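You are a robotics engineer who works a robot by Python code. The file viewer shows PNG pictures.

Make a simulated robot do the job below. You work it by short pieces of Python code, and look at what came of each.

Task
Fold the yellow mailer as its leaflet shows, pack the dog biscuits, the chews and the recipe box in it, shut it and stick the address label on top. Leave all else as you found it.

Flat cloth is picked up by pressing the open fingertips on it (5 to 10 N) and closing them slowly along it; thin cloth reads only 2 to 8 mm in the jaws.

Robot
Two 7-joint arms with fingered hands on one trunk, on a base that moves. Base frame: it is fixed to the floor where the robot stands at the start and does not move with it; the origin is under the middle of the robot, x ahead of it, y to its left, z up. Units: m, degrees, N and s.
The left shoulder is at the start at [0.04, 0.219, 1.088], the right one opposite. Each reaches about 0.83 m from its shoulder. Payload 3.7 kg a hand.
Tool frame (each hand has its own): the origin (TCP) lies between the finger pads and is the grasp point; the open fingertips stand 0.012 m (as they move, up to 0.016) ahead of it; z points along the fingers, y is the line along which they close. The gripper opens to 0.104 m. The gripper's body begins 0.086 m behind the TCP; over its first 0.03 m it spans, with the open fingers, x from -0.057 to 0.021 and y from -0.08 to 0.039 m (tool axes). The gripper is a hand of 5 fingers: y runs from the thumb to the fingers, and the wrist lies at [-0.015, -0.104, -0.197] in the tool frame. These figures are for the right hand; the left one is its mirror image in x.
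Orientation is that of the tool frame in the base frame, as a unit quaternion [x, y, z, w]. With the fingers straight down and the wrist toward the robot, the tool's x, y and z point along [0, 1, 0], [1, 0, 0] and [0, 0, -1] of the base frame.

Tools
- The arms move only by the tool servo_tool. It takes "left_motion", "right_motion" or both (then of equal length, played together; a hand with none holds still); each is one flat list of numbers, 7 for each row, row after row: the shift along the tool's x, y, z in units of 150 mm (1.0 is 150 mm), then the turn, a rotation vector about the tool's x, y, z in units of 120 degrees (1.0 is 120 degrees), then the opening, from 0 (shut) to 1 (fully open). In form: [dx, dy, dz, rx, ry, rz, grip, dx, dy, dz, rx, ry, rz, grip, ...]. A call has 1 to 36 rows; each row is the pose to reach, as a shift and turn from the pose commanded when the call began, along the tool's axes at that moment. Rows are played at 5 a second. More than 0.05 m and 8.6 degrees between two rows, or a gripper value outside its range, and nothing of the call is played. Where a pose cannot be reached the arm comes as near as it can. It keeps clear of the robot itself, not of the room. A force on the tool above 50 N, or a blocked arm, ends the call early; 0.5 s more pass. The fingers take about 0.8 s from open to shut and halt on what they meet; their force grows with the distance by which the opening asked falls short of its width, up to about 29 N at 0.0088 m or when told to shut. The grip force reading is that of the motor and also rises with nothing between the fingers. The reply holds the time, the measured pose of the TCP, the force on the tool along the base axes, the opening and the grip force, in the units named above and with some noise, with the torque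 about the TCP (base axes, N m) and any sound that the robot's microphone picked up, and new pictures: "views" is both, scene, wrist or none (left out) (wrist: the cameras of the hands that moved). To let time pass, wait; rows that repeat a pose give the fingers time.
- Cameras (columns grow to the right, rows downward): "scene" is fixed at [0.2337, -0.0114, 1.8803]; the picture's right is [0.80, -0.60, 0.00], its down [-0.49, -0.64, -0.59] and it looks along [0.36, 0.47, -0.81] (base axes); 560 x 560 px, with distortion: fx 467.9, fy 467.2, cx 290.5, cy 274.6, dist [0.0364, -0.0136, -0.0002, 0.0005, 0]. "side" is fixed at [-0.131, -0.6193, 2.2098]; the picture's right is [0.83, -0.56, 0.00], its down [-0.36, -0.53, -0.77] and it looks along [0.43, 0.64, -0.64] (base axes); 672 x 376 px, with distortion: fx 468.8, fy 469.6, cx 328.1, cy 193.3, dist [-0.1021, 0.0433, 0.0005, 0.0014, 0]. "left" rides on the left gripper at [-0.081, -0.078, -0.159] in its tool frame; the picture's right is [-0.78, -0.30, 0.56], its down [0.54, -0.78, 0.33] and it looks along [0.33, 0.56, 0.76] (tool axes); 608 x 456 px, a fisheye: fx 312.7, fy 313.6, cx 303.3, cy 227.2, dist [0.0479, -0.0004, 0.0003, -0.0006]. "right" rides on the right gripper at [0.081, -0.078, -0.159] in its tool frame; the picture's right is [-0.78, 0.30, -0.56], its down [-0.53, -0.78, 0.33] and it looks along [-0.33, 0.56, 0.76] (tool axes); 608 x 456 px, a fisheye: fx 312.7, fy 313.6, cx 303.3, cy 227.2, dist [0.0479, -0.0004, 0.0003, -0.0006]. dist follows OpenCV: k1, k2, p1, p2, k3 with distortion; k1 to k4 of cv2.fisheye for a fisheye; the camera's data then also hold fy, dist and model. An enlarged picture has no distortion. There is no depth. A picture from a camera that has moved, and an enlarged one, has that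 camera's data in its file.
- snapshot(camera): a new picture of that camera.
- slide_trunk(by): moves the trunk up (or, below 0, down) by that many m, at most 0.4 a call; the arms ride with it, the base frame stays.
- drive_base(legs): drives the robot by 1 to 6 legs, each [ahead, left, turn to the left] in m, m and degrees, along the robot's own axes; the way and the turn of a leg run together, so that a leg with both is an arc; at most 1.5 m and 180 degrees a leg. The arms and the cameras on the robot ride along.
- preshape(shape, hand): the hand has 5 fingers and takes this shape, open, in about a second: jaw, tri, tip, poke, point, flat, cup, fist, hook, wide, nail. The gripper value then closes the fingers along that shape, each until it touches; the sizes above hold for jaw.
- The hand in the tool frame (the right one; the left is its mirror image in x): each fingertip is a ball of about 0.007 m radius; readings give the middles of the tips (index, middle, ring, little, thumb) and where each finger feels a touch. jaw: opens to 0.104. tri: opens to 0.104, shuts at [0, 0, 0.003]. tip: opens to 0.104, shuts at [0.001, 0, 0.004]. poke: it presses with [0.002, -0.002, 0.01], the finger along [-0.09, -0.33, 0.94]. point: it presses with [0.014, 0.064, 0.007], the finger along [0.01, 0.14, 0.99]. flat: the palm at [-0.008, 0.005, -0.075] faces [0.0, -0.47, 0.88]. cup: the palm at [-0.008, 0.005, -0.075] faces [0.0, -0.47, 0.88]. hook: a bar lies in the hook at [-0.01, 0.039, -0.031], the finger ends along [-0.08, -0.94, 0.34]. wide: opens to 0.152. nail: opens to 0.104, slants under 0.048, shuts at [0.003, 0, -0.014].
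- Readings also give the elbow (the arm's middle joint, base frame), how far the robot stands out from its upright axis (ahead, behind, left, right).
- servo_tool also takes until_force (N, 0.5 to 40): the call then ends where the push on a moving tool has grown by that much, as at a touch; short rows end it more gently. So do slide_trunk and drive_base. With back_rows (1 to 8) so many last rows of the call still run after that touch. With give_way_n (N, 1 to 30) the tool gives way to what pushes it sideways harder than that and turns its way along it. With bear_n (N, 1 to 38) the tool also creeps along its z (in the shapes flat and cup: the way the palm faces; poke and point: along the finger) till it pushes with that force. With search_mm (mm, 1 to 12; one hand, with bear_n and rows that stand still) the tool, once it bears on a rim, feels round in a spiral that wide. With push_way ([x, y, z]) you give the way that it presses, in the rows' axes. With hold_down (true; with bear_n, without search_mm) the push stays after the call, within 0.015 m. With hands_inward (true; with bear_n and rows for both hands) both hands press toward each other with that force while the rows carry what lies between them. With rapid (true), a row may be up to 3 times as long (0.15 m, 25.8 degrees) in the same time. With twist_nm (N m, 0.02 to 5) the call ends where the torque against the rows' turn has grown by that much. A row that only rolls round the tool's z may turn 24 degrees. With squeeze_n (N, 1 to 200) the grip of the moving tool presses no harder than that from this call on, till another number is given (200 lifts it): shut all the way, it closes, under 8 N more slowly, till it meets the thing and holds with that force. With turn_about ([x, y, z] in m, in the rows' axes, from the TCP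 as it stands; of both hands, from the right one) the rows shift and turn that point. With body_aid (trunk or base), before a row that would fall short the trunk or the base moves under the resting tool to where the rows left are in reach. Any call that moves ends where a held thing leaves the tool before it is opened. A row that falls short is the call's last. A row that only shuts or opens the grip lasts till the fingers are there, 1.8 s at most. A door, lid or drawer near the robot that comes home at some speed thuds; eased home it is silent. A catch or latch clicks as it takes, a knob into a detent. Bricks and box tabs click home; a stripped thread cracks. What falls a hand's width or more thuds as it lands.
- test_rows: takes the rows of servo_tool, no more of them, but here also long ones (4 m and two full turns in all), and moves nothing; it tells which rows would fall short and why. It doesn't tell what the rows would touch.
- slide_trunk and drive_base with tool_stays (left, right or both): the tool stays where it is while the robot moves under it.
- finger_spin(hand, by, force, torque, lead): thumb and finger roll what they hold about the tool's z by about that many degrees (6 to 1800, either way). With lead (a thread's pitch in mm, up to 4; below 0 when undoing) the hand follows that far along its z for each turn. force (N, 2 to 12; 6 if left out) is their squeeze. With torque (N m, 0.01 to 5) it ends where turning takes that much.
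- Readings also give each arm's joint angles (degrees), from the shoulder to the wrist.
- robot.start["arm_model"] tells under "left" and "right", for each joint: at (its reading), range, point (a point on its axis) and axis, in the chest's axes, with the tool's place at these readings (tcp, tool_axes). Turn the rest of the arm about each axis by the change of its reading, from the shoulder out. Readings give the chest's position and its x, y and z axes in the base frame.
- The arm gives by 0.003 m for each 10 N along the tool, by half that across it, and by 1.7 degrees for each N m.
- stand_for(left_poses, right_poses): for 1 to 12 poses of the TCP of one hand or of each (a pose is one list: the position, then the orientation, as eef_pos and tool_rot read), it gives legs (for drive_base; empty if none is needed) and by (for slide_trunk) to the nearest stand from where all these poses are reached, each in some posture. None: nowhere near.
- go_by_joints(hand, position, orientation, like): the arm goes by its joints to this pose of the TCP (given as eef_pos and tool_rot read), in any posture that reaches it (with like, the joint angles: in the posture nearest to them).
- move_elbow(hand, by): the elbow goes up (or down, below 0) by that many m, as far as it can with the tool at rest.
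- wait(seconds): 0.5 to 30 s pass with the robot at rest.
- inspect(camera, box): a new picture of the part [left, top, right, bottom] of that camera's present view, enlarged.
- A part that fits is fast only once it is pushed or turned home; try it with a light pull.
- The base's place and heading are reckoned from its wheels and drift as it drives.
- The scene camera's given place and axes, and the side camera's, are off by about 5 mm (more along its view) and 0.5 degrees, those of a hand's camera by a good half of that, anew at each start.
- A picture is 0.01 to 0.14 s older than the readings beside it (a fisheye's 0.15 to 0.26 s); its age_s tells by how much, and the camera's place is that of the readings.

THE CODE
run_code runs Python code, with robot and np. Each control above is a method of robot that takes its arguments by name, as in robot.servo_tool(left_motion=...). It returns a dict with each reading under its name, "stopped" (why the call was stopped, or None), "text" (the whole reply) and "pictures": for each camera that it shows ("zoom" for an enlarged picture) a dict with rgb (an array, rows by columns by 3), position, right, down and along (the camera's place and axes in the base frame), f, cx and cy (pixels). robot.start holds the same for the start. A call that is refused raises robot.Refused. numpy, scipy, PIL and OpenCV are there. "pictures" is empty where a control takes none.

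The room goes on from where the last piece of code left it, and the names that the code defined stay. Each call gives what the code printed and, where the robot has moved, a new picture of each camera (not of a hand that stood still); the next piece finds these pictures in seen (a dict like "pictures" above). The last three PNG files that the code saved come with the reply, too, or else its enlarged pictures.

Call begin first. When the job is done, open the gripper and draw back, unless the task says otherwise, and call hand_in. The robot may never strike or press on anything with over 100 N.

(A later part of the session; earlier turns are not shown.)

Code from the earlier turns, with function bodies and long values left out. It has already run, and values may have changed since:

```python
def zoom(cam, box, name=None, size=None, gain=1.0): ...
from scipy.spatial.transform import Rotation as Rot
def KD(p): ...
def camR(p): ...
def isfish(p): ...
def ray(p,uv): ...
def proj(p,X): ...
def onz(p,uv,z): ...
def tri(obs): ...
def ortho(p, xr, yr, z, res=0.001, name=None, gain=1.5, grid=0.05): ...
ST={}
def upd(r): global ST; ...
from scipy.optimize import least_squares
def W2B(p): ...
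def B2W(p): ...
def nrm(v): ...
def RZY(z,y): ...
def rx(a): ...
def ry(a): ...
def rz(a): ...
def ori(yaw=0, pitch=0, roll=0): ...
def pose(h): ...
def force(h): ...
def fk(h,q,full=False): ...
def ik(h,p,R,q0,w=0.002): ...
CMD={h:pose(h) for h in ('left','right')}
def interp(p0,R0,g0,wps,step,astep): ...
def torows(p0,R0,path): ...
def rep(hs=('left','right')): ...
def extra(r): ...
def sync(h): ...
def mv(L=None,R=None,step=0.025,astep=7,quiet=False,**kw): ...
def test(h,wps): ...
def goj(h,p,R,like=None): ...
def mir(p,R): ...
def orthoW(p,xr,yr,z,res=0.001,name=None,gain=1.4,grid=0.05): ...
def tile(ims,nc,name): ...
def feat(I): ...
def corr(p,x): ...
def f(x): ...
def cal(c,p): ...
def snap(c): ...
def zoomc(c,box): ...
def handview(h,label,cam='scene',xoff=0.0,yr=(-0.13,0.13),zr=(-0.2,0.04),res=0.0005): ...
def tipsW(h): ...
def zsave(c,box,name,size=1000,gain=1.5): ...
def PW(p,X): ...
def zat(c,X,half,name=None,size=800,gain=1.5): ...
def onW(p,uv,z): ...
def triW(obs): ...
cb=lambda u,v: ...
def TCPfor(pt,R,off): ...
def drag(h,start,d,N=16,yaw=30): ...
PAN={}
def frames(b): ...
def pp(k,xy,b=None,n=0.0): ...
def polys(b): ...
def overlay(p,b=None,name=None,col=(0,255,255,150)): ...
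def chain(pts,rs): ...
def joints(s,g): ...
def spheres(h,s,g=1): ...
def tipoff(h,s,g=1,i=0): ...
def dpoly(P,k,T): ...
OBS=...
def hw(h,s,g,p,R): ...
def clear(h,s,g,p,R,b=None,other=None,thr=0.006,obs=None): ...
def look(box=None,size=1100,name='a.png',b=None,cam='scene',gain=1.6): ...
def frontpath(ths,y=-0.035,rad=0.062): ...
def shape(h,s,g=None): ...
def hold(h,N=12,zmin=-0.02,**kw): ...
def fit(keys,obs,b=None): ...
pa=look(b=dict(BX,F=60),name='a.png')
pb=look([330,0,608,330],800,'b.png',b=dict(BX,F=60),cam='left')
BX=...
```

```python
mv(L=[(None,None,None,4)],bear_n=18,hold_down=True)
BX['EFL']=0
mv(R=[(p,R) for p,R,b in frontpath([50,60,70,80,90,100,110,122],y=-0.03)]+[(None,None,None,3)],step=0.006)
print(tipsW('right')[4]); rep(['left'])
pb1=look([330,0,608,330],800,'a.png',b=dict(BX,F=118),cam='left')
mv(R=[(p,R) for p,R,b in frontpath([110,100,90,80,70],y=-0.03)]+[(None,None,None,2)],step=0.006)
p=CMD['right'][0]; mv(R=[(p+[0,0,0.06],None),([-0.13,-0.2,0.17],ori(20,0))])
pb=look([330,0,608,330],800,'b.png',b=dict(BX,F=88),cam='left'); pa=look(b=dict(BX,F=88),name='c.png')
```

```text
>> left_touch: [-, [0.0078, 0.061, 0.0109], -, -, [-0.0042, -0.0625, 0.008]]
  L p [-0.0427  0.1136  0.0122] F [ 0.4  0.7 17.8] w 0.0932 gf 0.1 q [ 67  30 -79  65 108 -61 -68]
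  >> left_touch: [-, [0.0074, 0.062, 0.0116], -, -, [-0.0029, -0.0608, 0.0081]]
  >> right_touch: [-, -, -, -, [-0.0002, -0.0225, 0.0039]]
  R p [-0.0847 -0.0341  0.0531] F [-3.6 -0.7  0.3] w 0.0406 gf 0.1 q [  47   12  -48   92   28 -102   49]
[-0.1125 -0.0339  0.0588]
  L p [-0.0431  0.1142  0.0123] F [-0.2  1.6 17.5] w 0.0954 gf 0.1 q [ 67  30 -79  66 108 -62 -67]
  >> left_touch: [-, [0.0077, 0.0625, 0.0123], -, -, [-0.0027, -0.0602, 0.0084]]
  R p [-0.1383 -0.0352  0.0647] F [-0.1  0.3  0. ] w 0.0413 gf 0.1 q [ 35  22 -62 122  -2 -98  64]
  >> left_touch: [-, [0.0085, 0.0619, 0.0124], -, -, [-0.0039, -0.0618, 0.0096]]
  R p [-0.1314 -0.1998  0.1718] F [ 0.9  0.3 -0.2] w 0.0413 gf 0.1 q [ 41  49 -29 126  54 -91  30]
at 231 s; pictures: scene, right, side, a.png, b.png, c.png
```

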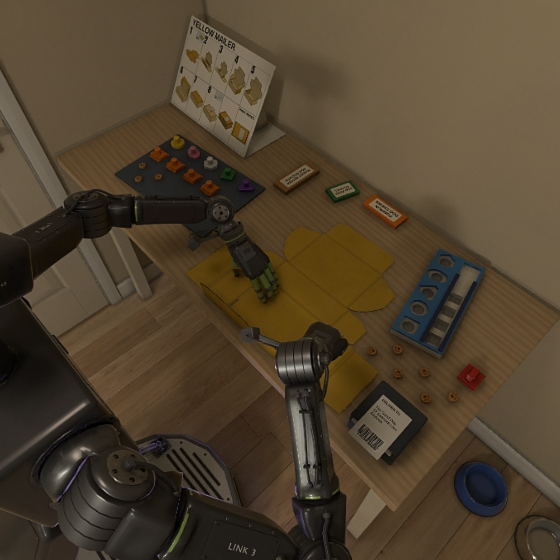

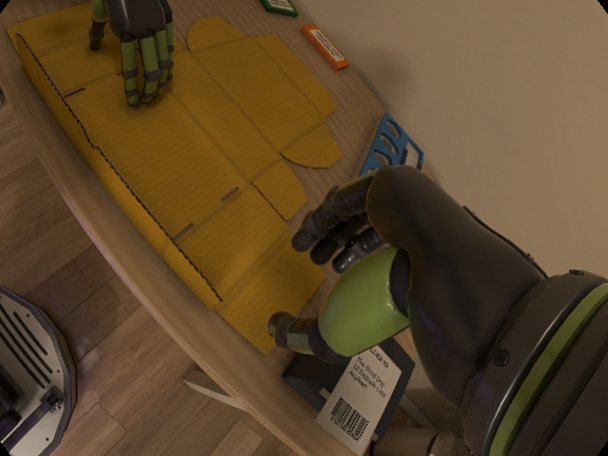

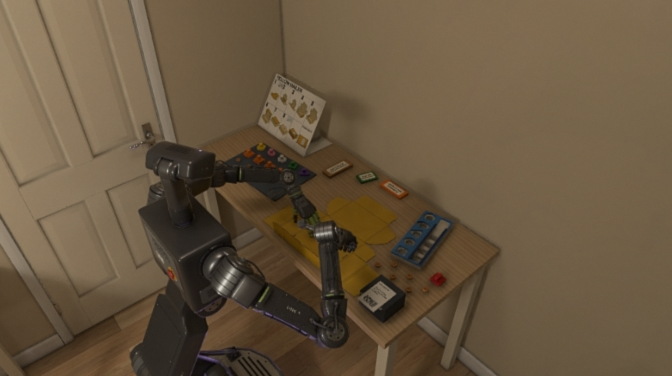

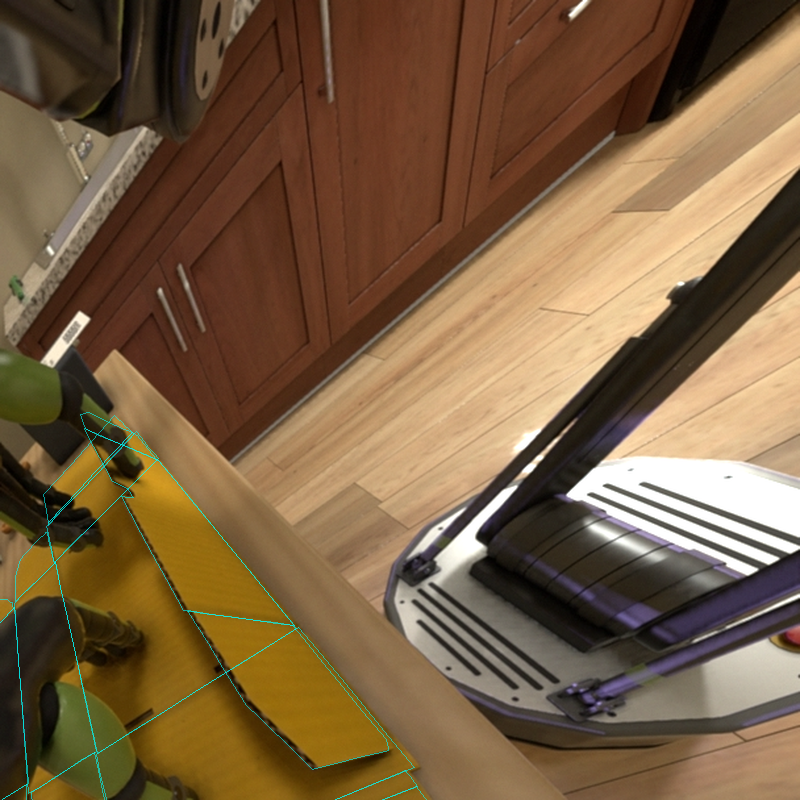

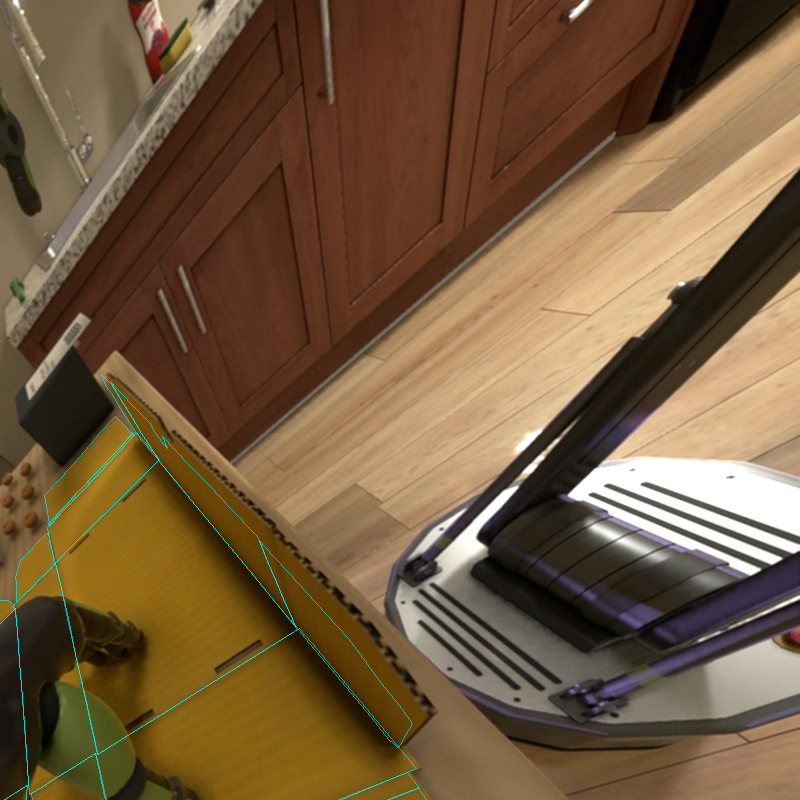

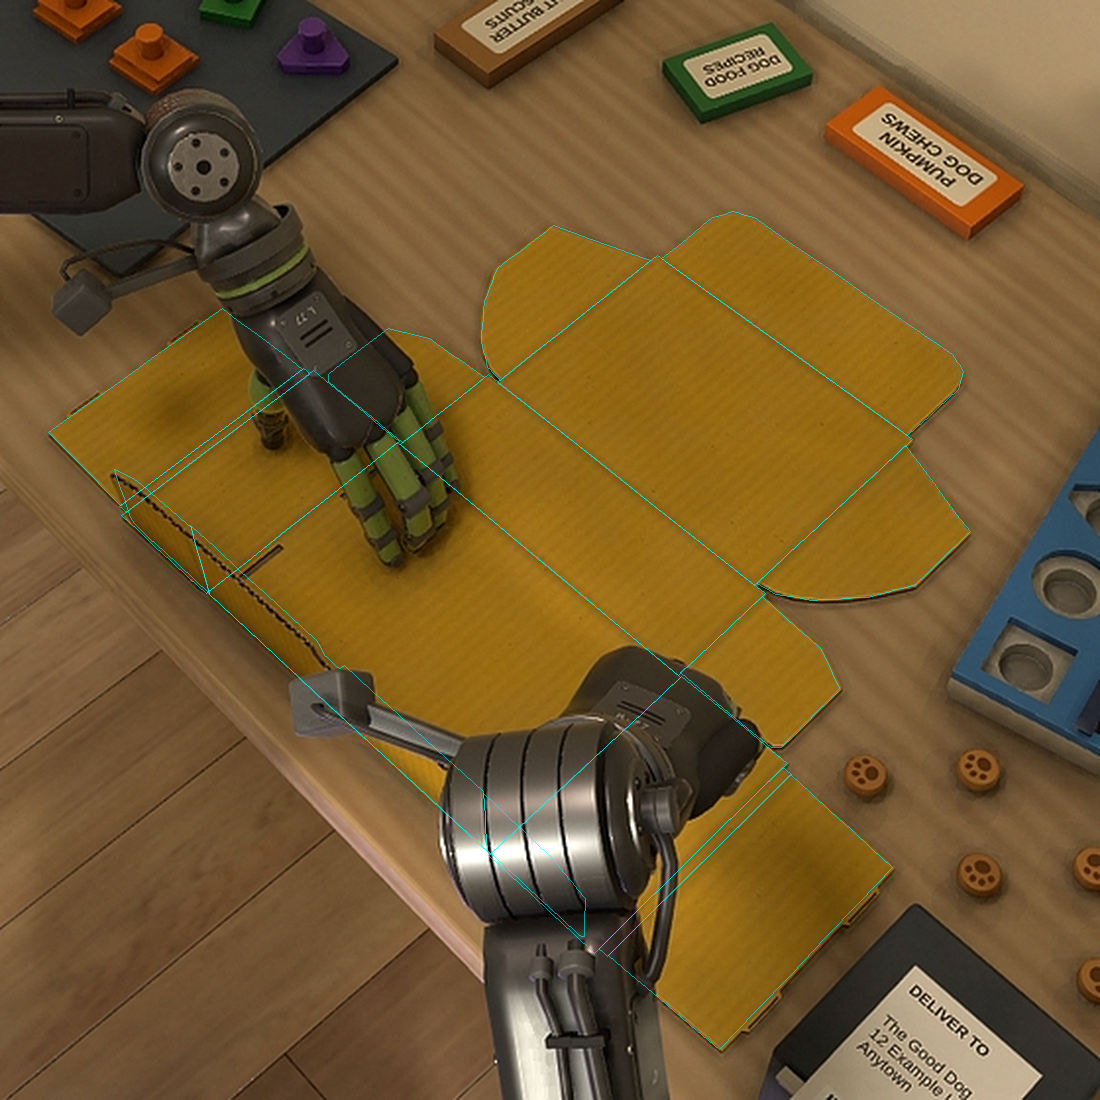

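```python
b1=fit(['F'],[(pb,'EFL',(-.135,.1875),(435,713))],dict(BX,F=85)); BX['F']=b1['F']
f0=frontpath([72],y=-0.03)[0]
mv(R=[(f0[0]+[0,0,0.06],f0[1]),f0[:2]],step=0.02,quiet=True)
mv(R=[(p,R) for p,R,b in frontpath([80,90,100,110,120,129],y=-0.03)]+[(None,None,None,3)],step=0.006)
pb1=look([330,0,608,330],800,'a.png',b=dict(BX,F=125),cam='left')
mv(R=[(p,R) for p,R,b in frontpath([120,110,100,90,80,75],y=-0.03)]+[(None,None,None,2)],step=0.006,quiet=True)
p=CMD['right'][0]; mv(R=[(p+[0,0,0.06],None),([-0.13,-0.2,0.17],ori(20,0))],quiet=True)
pb=look([330,0,608,330],800,'b.png',b=dict(BX,F=88),cam='left')
```

```text
{'F': 82.3} res mm [0.1]
  >> left_touch: [-, [0.008, 0.0619, 0.011], -, -, [-0.0039, -0.0618, 0.0091]]
  >> left_touch: [-, [0.0086, 0.0624, 0.0114], -, -, [-0.0035, -0.062, 0.0085]]
  >> right_touch: [-, -, -, -, [0.0001, -0.0241, 0.0039]]
  R p [-0.0765 -0.0326  0.0472] F [-3.4 -0.1  0. ] w 0.0417 gf 0.0 q [  52   12  -51   86   35 -100   50]
  >> left_touch: [-, [0.0078, 0.0613, 0.0106], -, -, [-0.004, -0.0615, 0.0084]]
  >> left_touch: [-, [0.0086, 0.0616, 0.0121], -, -, [-0.0038, -0.0624, 0.0081]]
at 245 s; pictures: scene, right, side, a.png, b.png
```

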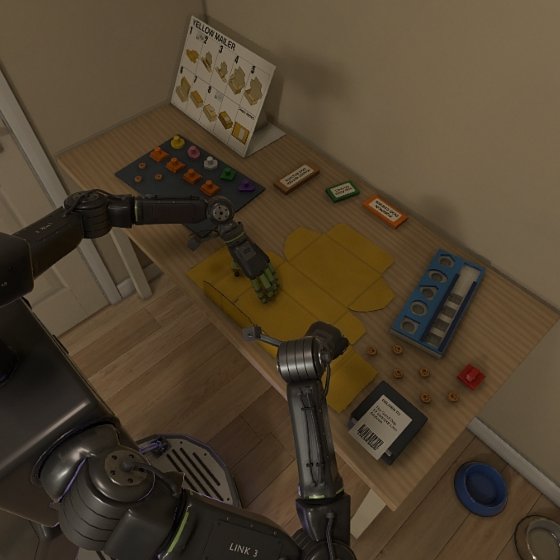

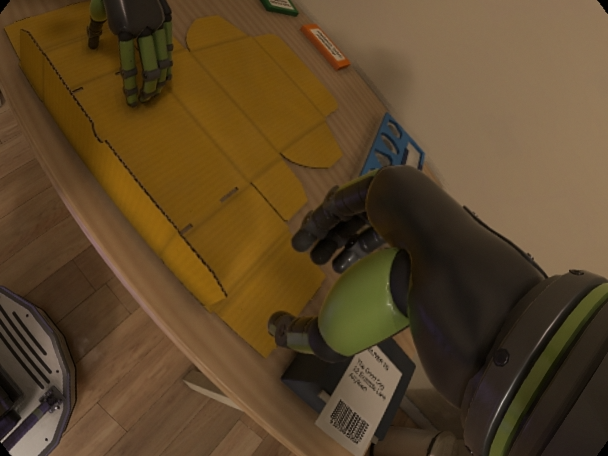

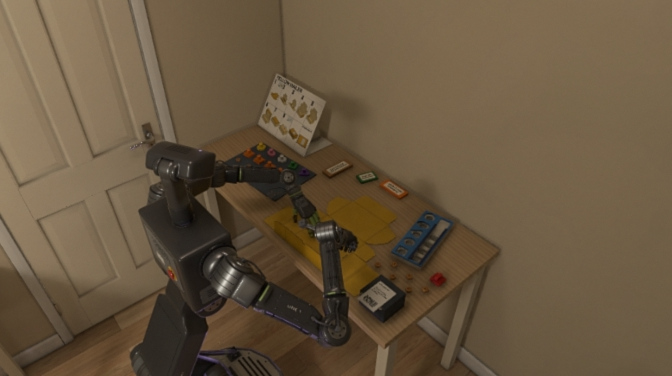

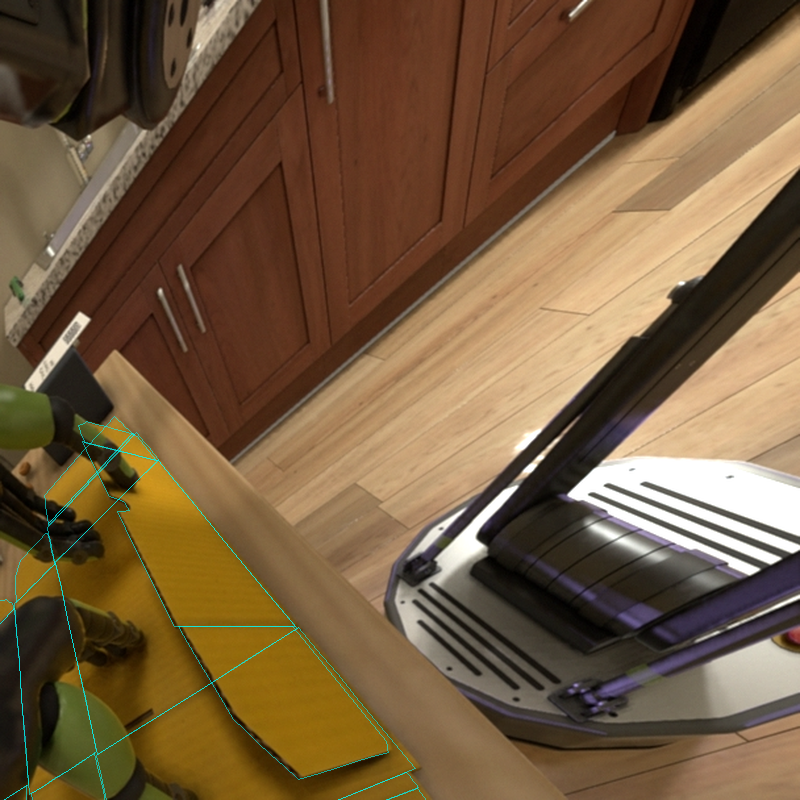

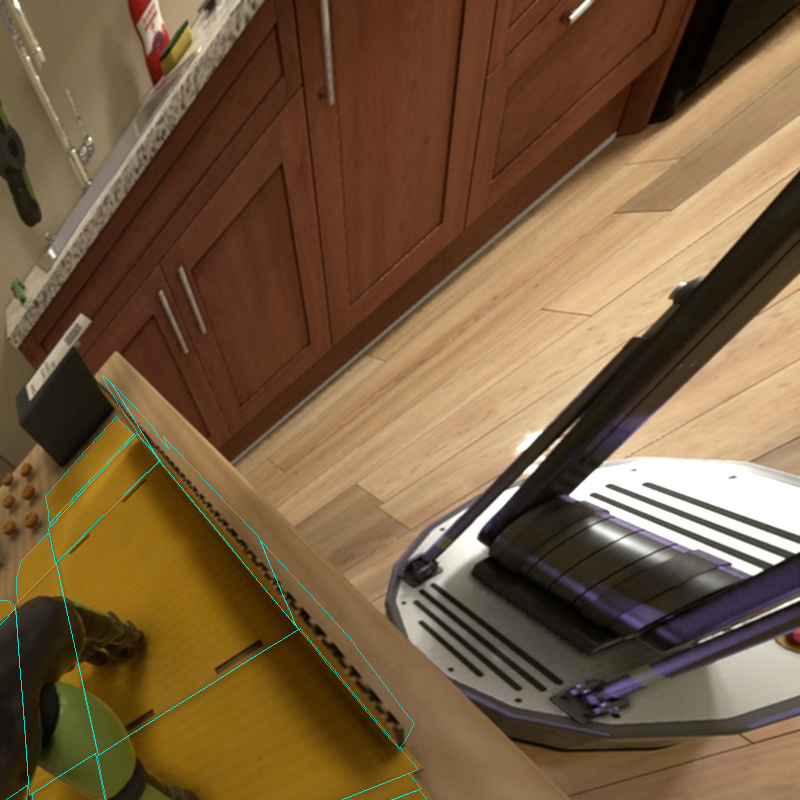

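```python
BX=fit(['F'],[(pb,'EFL',(-.135,.1875),(402,732))],dict(BX,F=90))
p=CMD['left'][0]; mv(L=[(p+[0,0,0.02],None)],step=0.005); mv(L=[([-0.05,0.15,0.13],None),([-0.1,0.28,0.16],ori(-50,10))],R=[([-0.13,-0.2,0.2],ori(20,0))])
r=upd(robot.drive_base(legs=[[0.10,0,0]])); sync('left'); sync('right')
r=upd(robot.slide_trunk(by=-0.03)); sync('left'); sync('right'); rep(); print(ST['robot x, y, heading'],B2W(ST['chest position']))
pa=look(name='a.png'); pb=look([0,0,340,300],900,'b.png',cam='right'); pc=look([300,0,608,330],900,'c.png',cam='left')
offL=tipoff('left','flat',1,1)
for yaw in (-60,-75,-90):
    R=ori(yaw,18); tip=pp('Lid',(0.185,0.09)); tip[2]=0.012
    p=TCPfor(tip,R,offL); q,e,ea=ik('left',p,R,ST['left_joint angles']); print(yaw,p,q.round(),round(e,4),fk('left',q,True)[2][3],[c for c in clear('left','flat',1,p,R,thr=0.02) if c[0] in OBS])
```

```text
{'F': 91.5} res mm [0.5]
  L p [-0.0458  0.1157  0.0204] F [ 0.5 -0.3  0.6] w 0.1040 gf 0.0 q [ 68  31 -80  68 106 -63 -65]
  L p [-0.1005  0.2804  0.1604] F [ 0.7 -0.8 -0.8] w 0.1040 gf 0.0 q [ 70  74 -73 105 105 -46 -28]
  R p [-0.1306 -0.1999  0.2013] F [ 0.4  0.4 -0.4] w 0.0408 gf 0.0 q [ 49  52 -33 126  59 -91  33]
  L p [0.0009 0.2812 0.1304] F [0.8 0.7 0.7] w 0.1040 gf 0.0 q [ 70  74 -72 105 105 -46 -28]
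  R p [-0.0284 -0.1982  0.1712] F [ 0.1 -0.4  0.4] w 0.0408 gf 0.0 q [ 49  52 -33 126  59 -91  33]
[0.1597, 0.4593, 6.5] [-0.4759  0.0042  0.3407]
-60 [ 0.0661  0.1706 -0.0385] [ 49.  45. -68.  77. 112. -35. -61.] 0.0 [-0.2575  0.4368  0.1941] [('table', 'idxT', 4)]
-75 [ 0.0876  0.1826 -0.0385] [ 54.  35. -62.  54. 120. -59. -84.] 0.0 [-0.2186  0.3936  0.1905] [('table', 'idxT', 4)]
-90 [ 0.1116  0.1887 -0.0385] [  67.   14.  -62.    8.  120.  -84. -111.] 0.0048 [-0.1505  0.2874  0.2263] [('table', 'idxT', 4)]
at 254 s; pictures: scene, right, left, side, a.png, b.png, c.png
```

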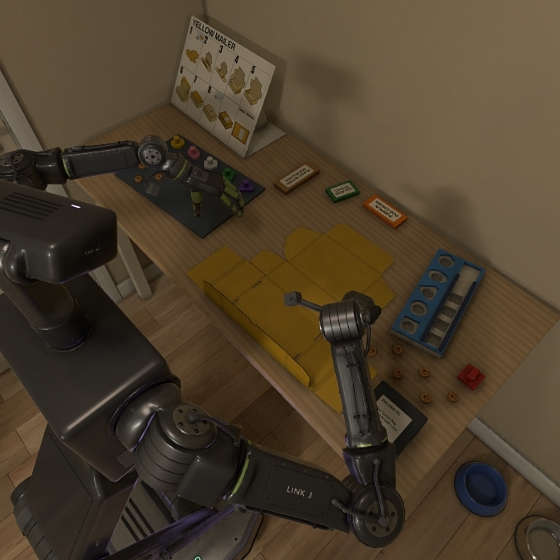

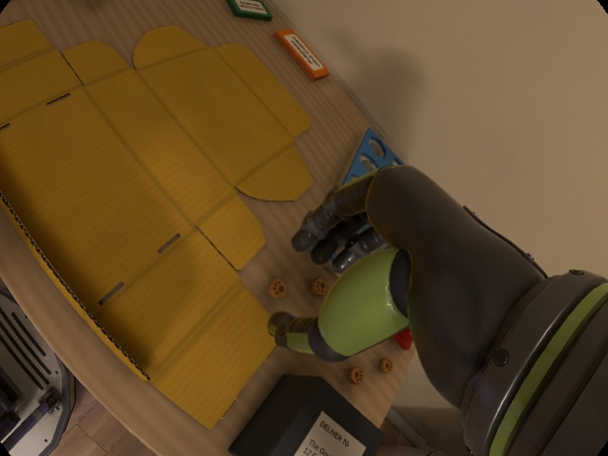

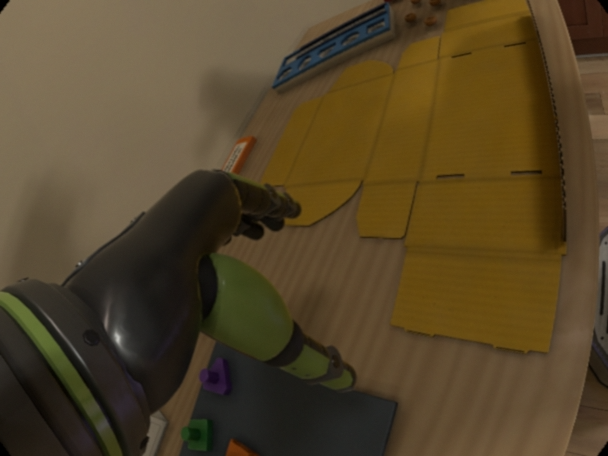

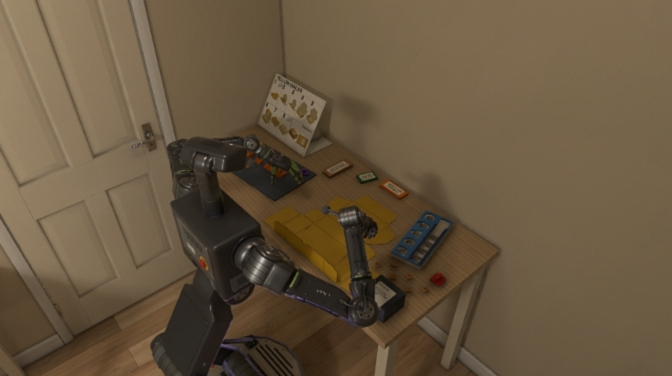

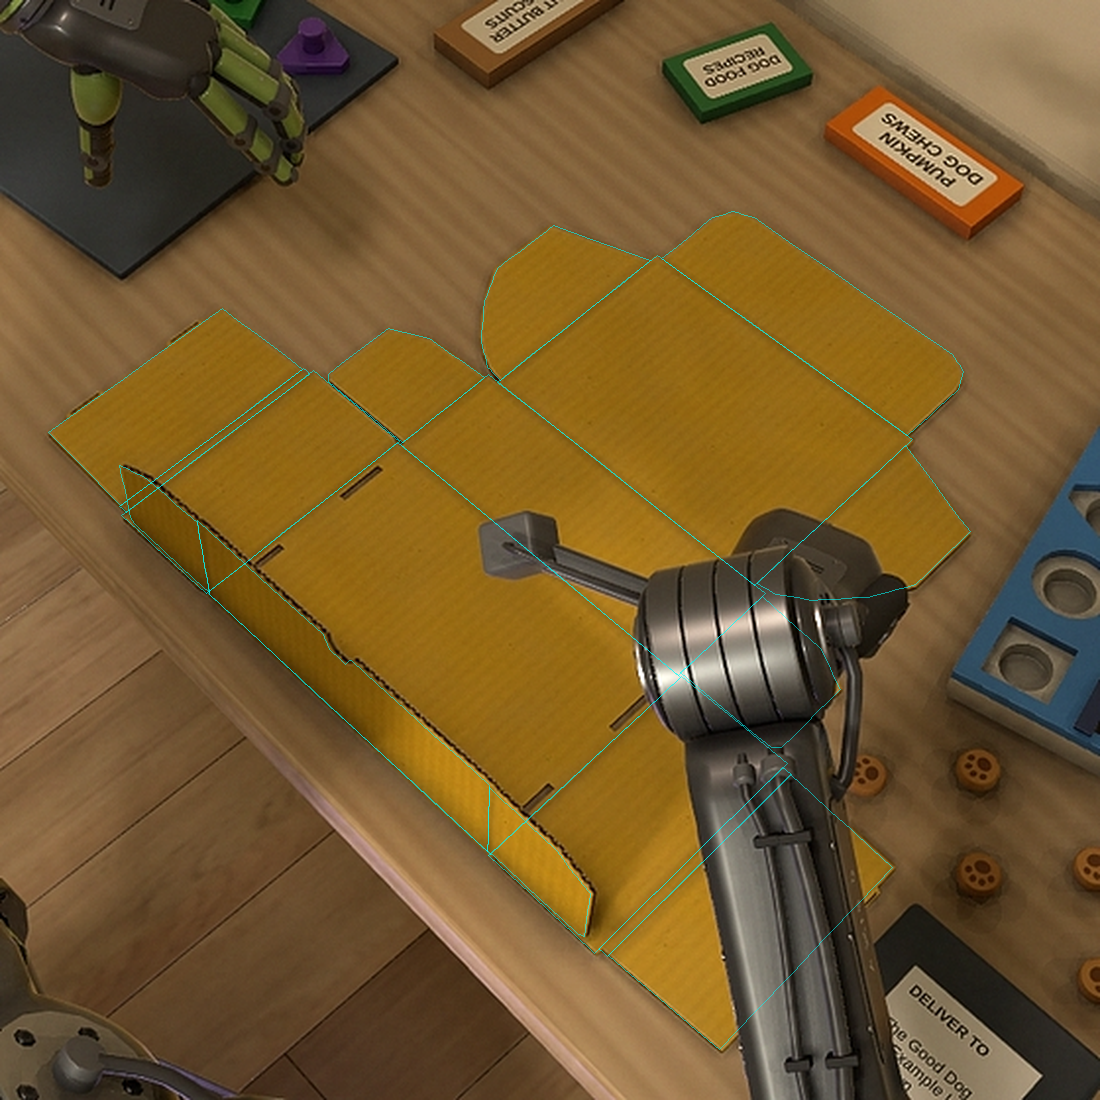

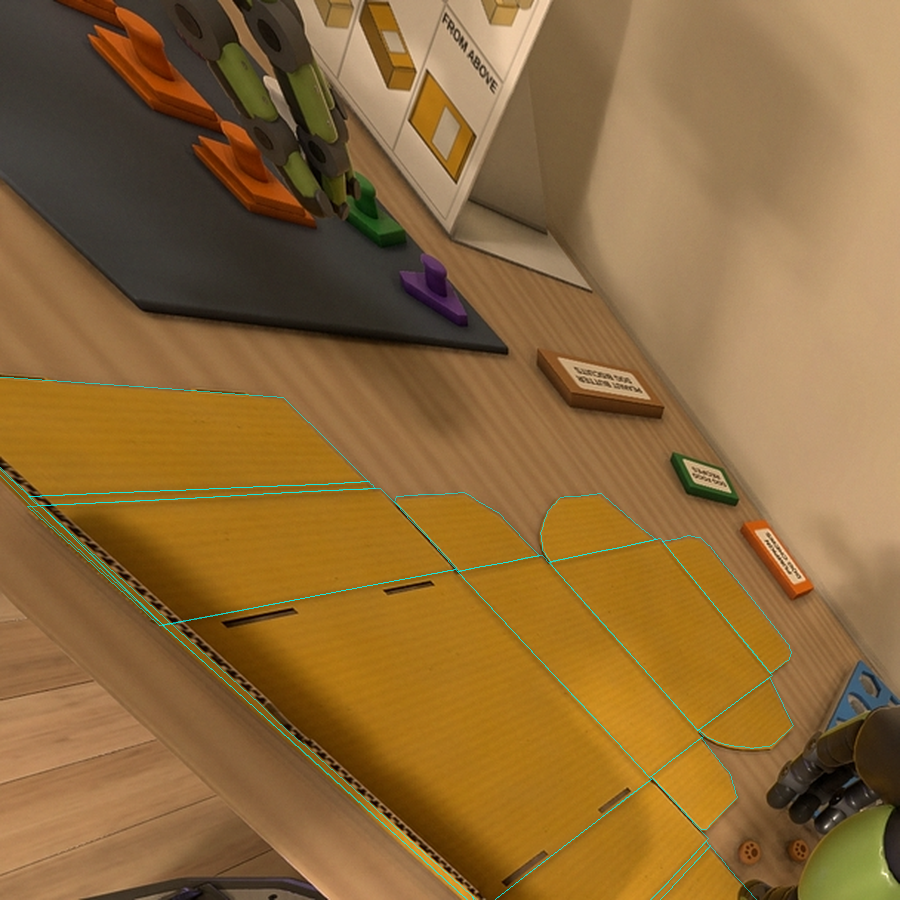

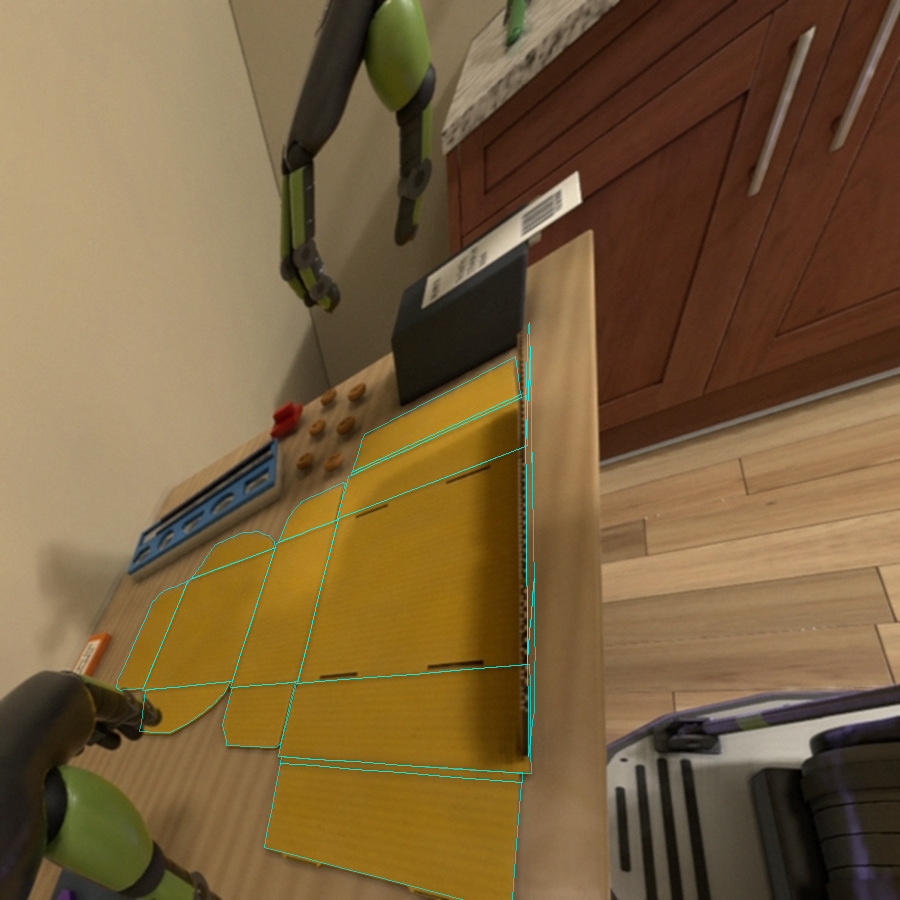

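```python
def frames(b):
    T={'base':(rz(b['yaw'])@rx(b.get('roll',0))@ry(b.get('pitch',0)),np.array([b['x'],b['y'],0.002+b.get('z',0)]))}
    for k,(par,hp,ax,_) in PAN.items():
        if par is None: continue
        R,t=T[par]; Ri=Rot.from_rotvec(np.array(ax,float)*np.radians(b[k])).as_matrix(); h=np.array([*hp,0.])
        T[k]=(R@Ri,t+R@(h-Ri@h))
    return T
bt=dict(BX,roll=8,pitch=3,z=0.04)
print({k:(v[:,2].min().round(3),v[:,2].max().round(3)) for k,v in polys(bt).items()})
for yaw in (-65,-75,-82):
  for yy in (0.22,0.14,0.10):
    R=ori(yaw,18); tip=pp('Lid',(0.21,yy)); tip[2]=0.012
    p=TCPfor(tip,R,offL); q,e,ea=ik('left',p,R,ST['left_joint angles']); print(yaw,yy,q.round(),round(e,4),clear('left','flat',1,p,R,bt,thr=0.012))
gp=pp('F',(-0.077-0.052,0.088)); print(gp)
r=test('right',[(gp+[0,-0.05,0.1],ori(2,0)),(gp+[0,0,0.05],ori(2,0)),(gp,ori(2,0)),(gp+[0,0,0.06],ori(2,0,8))])
```

```text
{'base': (np.float64(0.022), np.float64(0.062)), 'F': (np.float64(0.03), np.float64(0.137)), 'B': (np.float64(0.018), np.float64(0.054)), 'Lid': (np.float64(0.011), np.float64(0.049)), 'T': (np.float64(0.009), np.float64(0.041)), 'EFL': (np.float64(0.064), np.float64(0.139)), 'EBL': (np.float64(0.05), np.float64(0.064)), 'DL': (np.float64(0.041), np.float64(0.055)), 'OL': (np.float64(0.054), np.float64(0.073)), 'SL': (np.float64(0.065), np.float64(0.074)), 'IL': (np.float64(0.066), np.float64(0.084)), 'EFR': (np.float64(0.022), np.float64(0.103)), 'EBR': (np.float64(0.009), np.float64(0.022)), 'DR': (np.float64(0.004), np.float64(0.019)), 'OR': (np.float64(0.011), np.float64(0.03)), 'SR': (np.float64(0.01), np.float64(0.019)), 'IR': (np.float64(-0.0), np.float64(0.018))}
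-65 0.22 [ 52.  42. -57.  45. 125. -63. -90.] 0.0 [('pieces', 'palm', -3), ('table', 'idxT', 4)]
-65 0.14 [ 51.  41. -61.  58. 121. -52. -79.] 0.0 [('table', 'idxT', 4), ('DL', 'mid', 11)]
-65 0.1 [ 52.  39. -63.  61. 118. -48. -74.] 0.0 [('IL', 'cam', -5), ('DL', 'mid', 1), ('DL', 'ring', 2), ('EBL', 'palm', 4), ('DL', 'idx', 4), ('table', 'idxT', 4), ('EBL', 'idx', 5), ('DL', 'lit', 7)]
-75 0.22 [  65.   26.  -59.    8.  123.  -83. -110.] 0.0036 [('pieces', 'palm', -4), ('table', 'idxT', 4)]
-75 0.14 [ 58.  31. -60.  35. 122. -70. -95.] 0.0 [('table', 'idxT', 4), ('DL', 'mid', 11)]
-75 0.1 [ 57.  30. -61.  41. 121. -64. -89.] 0.0 [('DL', 'mid', 0), ('DL', 'ring', 1), ('table', 'idxT', 4), ('DL', 'lit', 5), ('DL', 'idx', 5), ('IL', 'cam', 10)]
-82 0.22 [  66.   26.  -65.    8.  126.  -84. -114.] 0.0161 [('pieces', 'palm', -4), ('table', 'idxT', 4)]
-82 0.14 [  66.   19.  -64.    8.  125.  -81. -110.] 0.0052 [('table', 'idxT', 4), ('DL', 'mid', 10), ('DL', 'ring', 11)]
-82 0.1 [  66.   16.  -60.    9.  120.  -80. -107.] 0.0013 [('DL', 'ring', 0), ('DL', 'mid', 0), ('DL', 'lit', 4), ('DL', 'idx', 4), ('table', 'idxT', 4), ('DL', 'palm', 8)]
[-0.1378  0.0831  0.054 ]
  >> every row is in reach
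  >> right fingertips at the last pose, as now bent (base frame): [[0.513, 0.584, 0.96], [0.515, 0.568, 0.958], [0.519, 0.551, 0.959], [0.522, 0.534, 0.969], [0.458, 0.57, 0.96]]
at 254 s; pictures: scene, side
```

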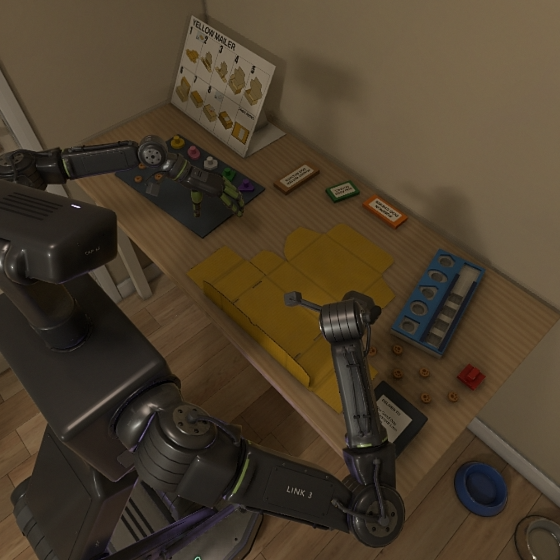

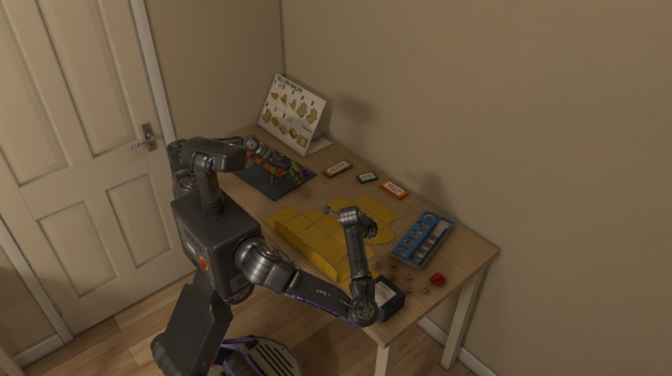

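```python
mv(L=[([-0.02,0.36,0.15],ori(-60,10))],quiet=True); shape('left','flat')
mv(R=[(gp+[0,-0.05,0.1],ori(2,0),0.35),(gp+[0,0,0.05],ori(2,0),0.35),(gp,ori(2,0),0.35)],step=0.02)
mv(R=[(None,None,0.1,3),(None,None,0,1),(None,None,0,4)],squeeze_n=20)
print(ST['right_fingertips'])
g2=gp+[0.003,-0.012,0.055]
mv(R=[(g2,ori(2,-3,8))],step=0.005)
bt=dict(BX,roll=8,pitch=3,z=0.04)
pa=look(name='a.png',b=bt); pc=look([300,0,608,330],900,'b.png',cam='left',b=bt)
```

```text
R p [-0.1389  0.0805  0.0529] F [-0.6  0.2 -0.8] w 0.0370 gf 0.1 q [  86    1 -105  119   46  -97  119]
  >> right_touch: [[0.0043, 0.0031, 0.0032], [-0.0102, 0.003, 0.0029], [-0.027, 0.0018, 0.0003], [-0.0427, 0.0028, -0.0125], [0.0022, -0.0003, 0.0011]]
  R p [-0.139   0.0807  0.0529] F [ 0.7  0.9 -0.6] w 0.0055 gf 20.2 q [  86    1 -105  119   46  -97  119]
[[0.0043, 0.0074, 0.0029], [-0.0102, 0.0077, 0.0035], [-0.0281, 0.0068, -0.0002], [-0.0422, 0.0072, -0.0116], [0.0013, -0.0049, 0.0008]]
  >> right_touch: [[0.0071, 0.0034, 0.0024], [-0.01, 0.0028, 0.002], [-0.0269, 0.0008, -0.0005], [-0.0416, 0.0018, -0.0126], [0.0006, 0.0005, 0.0008]]
  R p [-0.1347  0.0725  0.1077] F [-0.2 -0.3  0.3] w 0.0053 gf 19.9 q [ 89  10 -96 125  51 -93 117]
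at 269 s; pictures: scene, right, left, side, a.png, b.png
```

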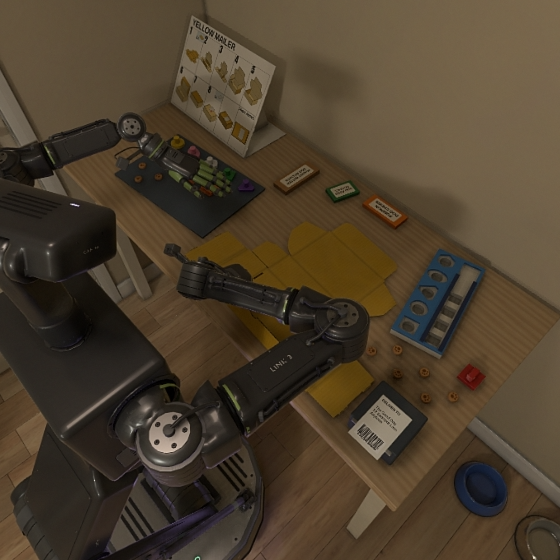

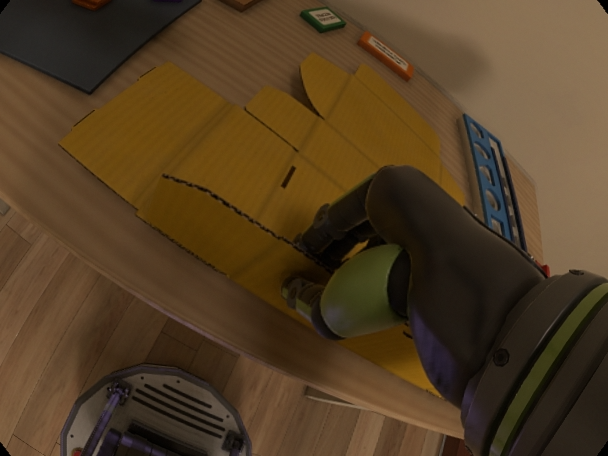

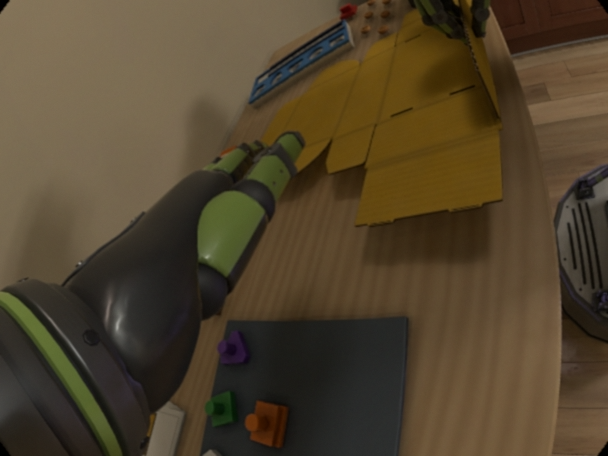

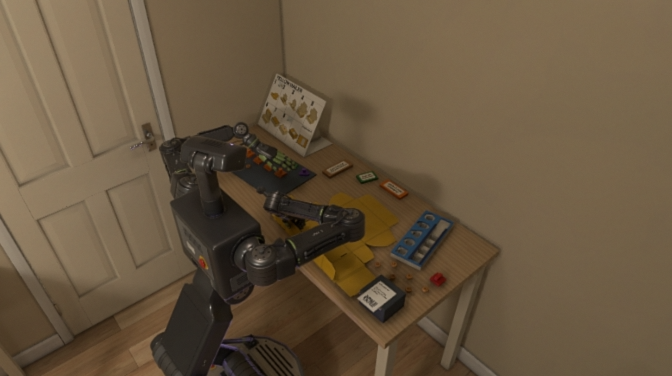

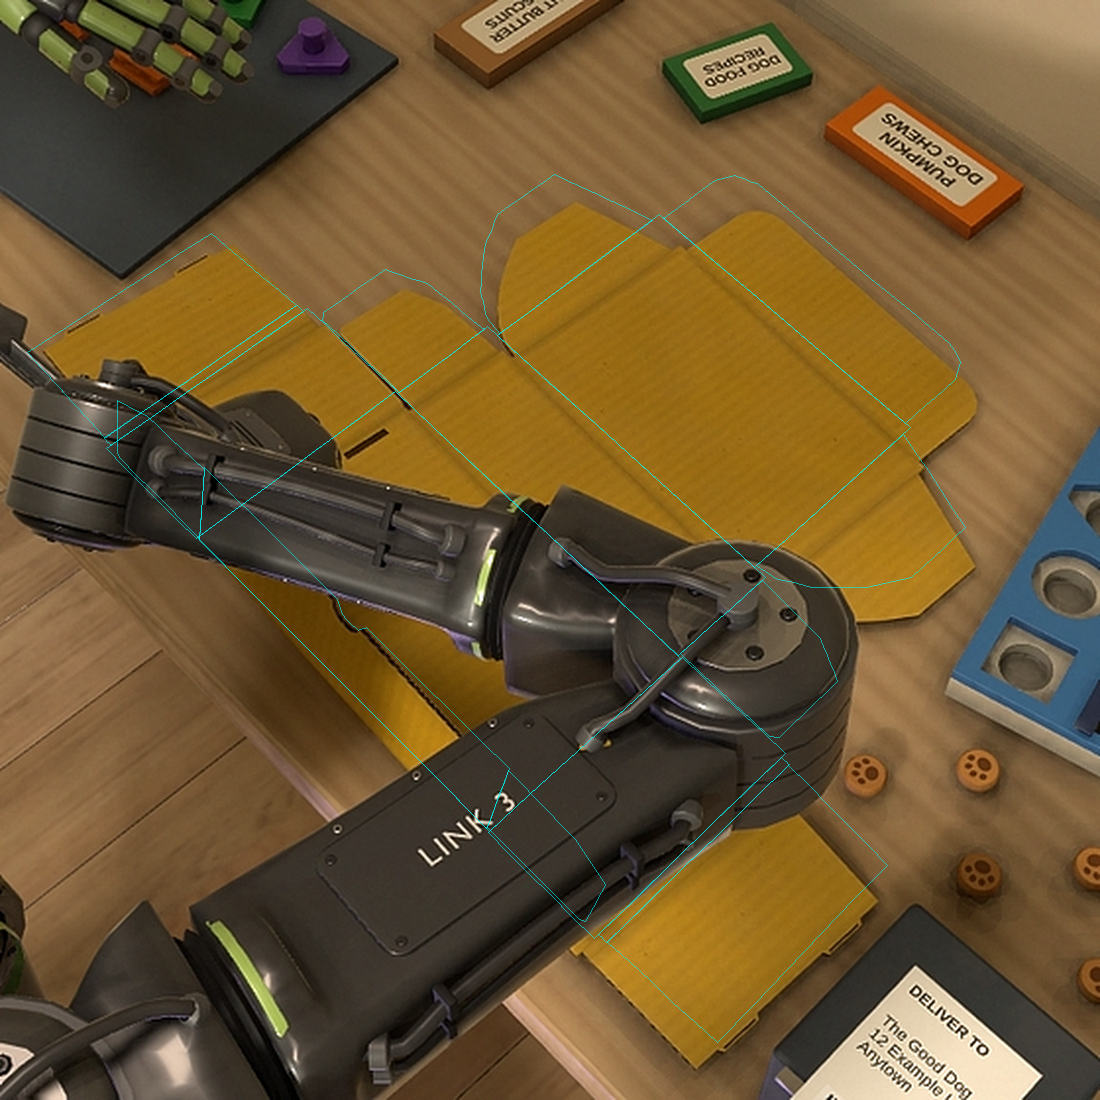

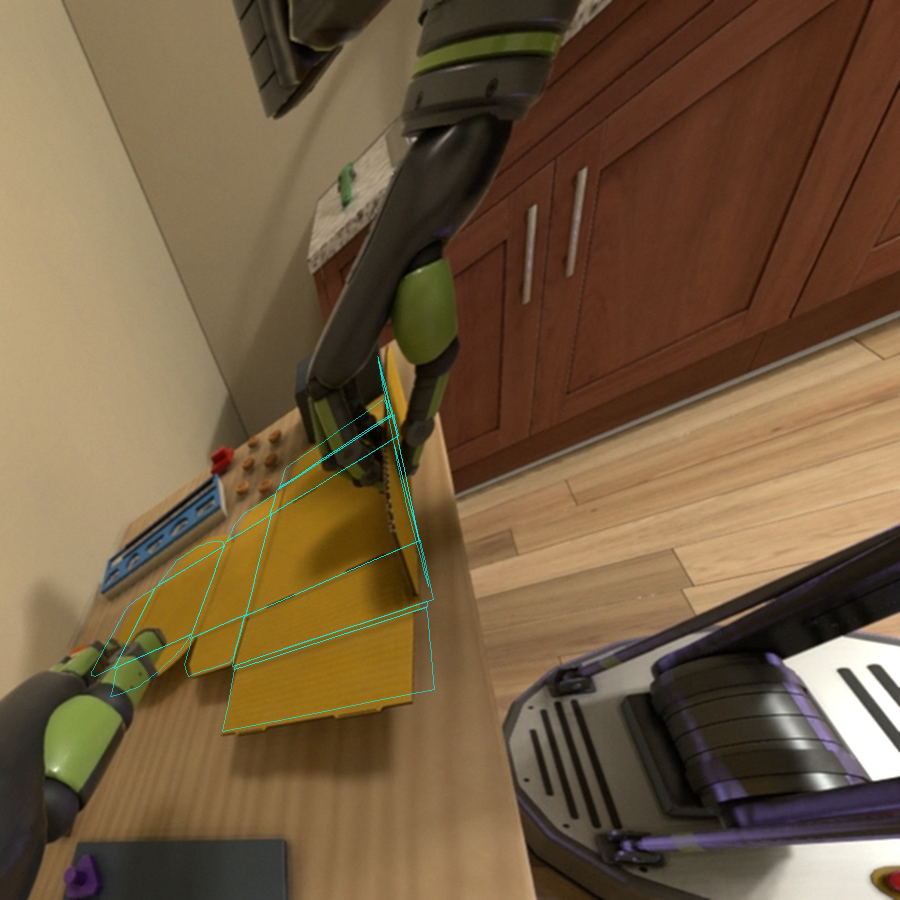

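```python
pr=snap('right')
bt=fit(['x','y','yaw','z','roll','pitch','B','OL','OR'],[(pa,'DL',(.274,.174),(576,203)),(pa,'DR',(.274,-.174),(975,567)),(pa,'IR',(-.0705,-.2765),(696,1068)),(pa,'IR',(.0705,-.2765),(876,901)),(pa,'IL',(.0705,.2765),(226,242)),(pa,'EBL',(.135,.1875),(400,292)),(pa,'base',(.078,.1155),(410,408)),(pa,'Lid',(.155,.107),(513,355)),
 (pc,'IL',(.0705,.2765),(223,734)),(pc,'IL',(-.0705,.2765),(412,702)),(pr,'DL',(.274,.174),(309,54)),(pr,'IL',(.0705,.2765),(167,63)),(pr,'IL',(-.0705,.2765),(59,144)),(pr,'EBL',(.135,.1875),(268,85))],bt)
print(pp('DL',(.221,.174),bt),pp('DL',(.274,.174),bt),pp('DL',(.19,.156),bt),pp('Lid',(.2,.107),bt),pp('EBL',(.135,.1875),bt),pp('IL',(.07,.2765),bt))
```

```text
{'x': -0.0631, 'y': -0.007, 'yaw': -0.8, 'z': 0.0, 'roll': 5.9, 'pitch': 5.5, 'B': -0.3, 'OL': -0.4, 'OR': -3.3} res mm [2.  1.5 0.6 0.6 4.9 2.7 0.4 1.  0.5 2.1 1.7 1.8 0.8 4.1]
[0.1591 0.1654 0.0377] [0.2118 0.1652 0.0323] [0.128  0.1476 0.039 ] [0.1373 0.0988 0.0329] [0.0737 0.179  0.0478] [0.0101 0.2679 0.0625]
at 269 s; pictures: none, as the robot has not moved
```

```python
RL=ori(-66,12)
def LP(tip,R=None): R=RL if R is None else R; return (TCPfor(tip,R,offL),R)
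print(ST['left_fingertips'])
wp=[LP([0.15,0.215,0.09]),LP([0.15,0.205,0.03]),LP([0.15,0.2,0.014]),LP([0.165,0.165,0.014]),LP([0.175,0.125,0.014])]
for p,R in wp: print(clear('left','flat',1,p,R,bt,other=('right','jaw',0.05,*pose('right')),thr=0.012))
test('left',wp)
```

```text
[[-0.0115, 0.096, -0.0237], [0.0099, 0.1058, -0.0211], [0.0321, 0.098, -0.0236], [0.0541, 0.0726, -0.0326], [-0.0409, 0.0562, -0.047]]
[]
[]
[('table', 'idxT', 7)]
[('DL', 'mid', 6), ('DL', 'midT', 7), ('table', 'idxT', 7)]
[('DL', 'ring', -9), ('DL', 'mid', -9), ('DL', 'idx', -9), ('DL', 'ringT', -4), ('DL', 'midT', -3), ('DL', 'idxT', 1), ('DL', 'litT', 7), ('table', 'idxT', 7), ('DL', 'lit', 9), ('DL', 'thbT', 11)]
  >> every row is in reach
  >> left fingertips at the last pose, as now bent (base frame): [[0.768, 0.646, 0.868], [0.792, 0.648, 0.866], [0.807, 0.666, 0.868], [0.813, 0.7, 0.872], [0.721, 0.668, 0.882]]
at 269 s; pictures: scene, side
```

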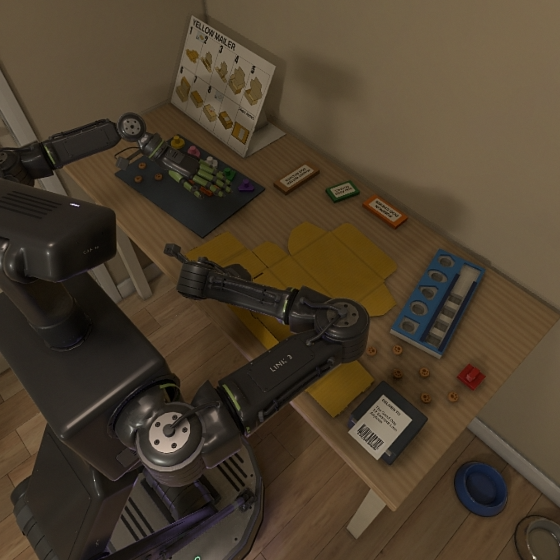

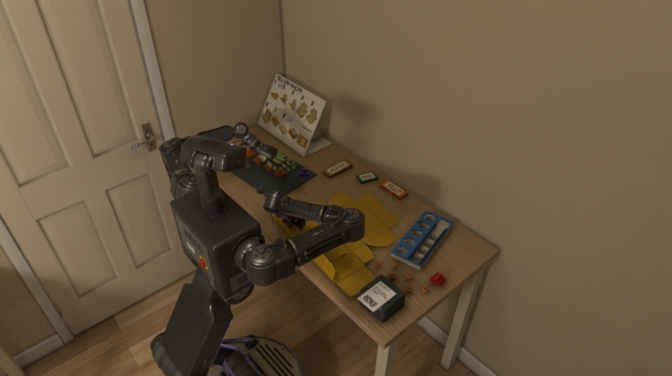

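```python
offT=tipoff('left','nail',0.45,4)
RL=ori(-70,42)
def LP(tip,R=None): R=RL if R is None else R; return (TCPfor(tip,R,offT),R)
wp=[LP([0.14,0.24,0.1]),LP([0.14,0.235,0.035]),LP([0.15,0.205,0.021]),LP([0.16,0.175,0.021]),LP([0.168,0.148,0.022])]
for p,R in wp: print(clear('left','nail',0.45,p,R,bt,other=('right','jaw',0.05,*pose('right')),thr=0.012), ik('left',p,R,ST['left_joint angles'])[:2])
test('left',wp)
```

```text
[] (array([ 61.937 ,  33.8414, -52.9312,  39.9776, 140.1563, -70.0793, -91.7329]), np.float64(2.2909812109768126e-05))
[] (array([  60.6769,   25.7036,  -51.8135,   22.9344,  140.0256,  -75.683 , -103.0771]), np.float64(6.17534514007377e-05))
[('table', 'thb', 3)] (array([  63.5327,   17.9121,  -51.6351,   10.87  ,  139.115 ,  -77.4074, -107.7291]), np.float64(0.00033221053337801774))
[('table', 'thb', 3), ('DL', 'thbT', 11), ('DL', 'mid', 11), ('DL', 'midT', 12)] (array([  64.6924,   14.0715,  -52.3048,    8.4624,  139.2802,  -75.1398, -108.0882]), np.float64(0.001250082473224668))
[('DL', 'thbT', 4), ('table', 'thb', 4), ('DL', 'thb', 6)] (array([  65.1852,   11.2816,  -52.1645,    8.0493,  138.7323,  -72.4296, -107.7209]), np.float64(0.002229257965579134))
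  >> every row is in reach
  >> left fingertips at the last pose, as now bent (base frame): [[0.812, 0.587, 0.965], [0.836, 0.588, 0.969], [0.852, 0.605, 0.966], [0.86, 0.637, 0.956], [0.766, 0.614, 0.956]]
at 269 s; pictures: scene, side
```

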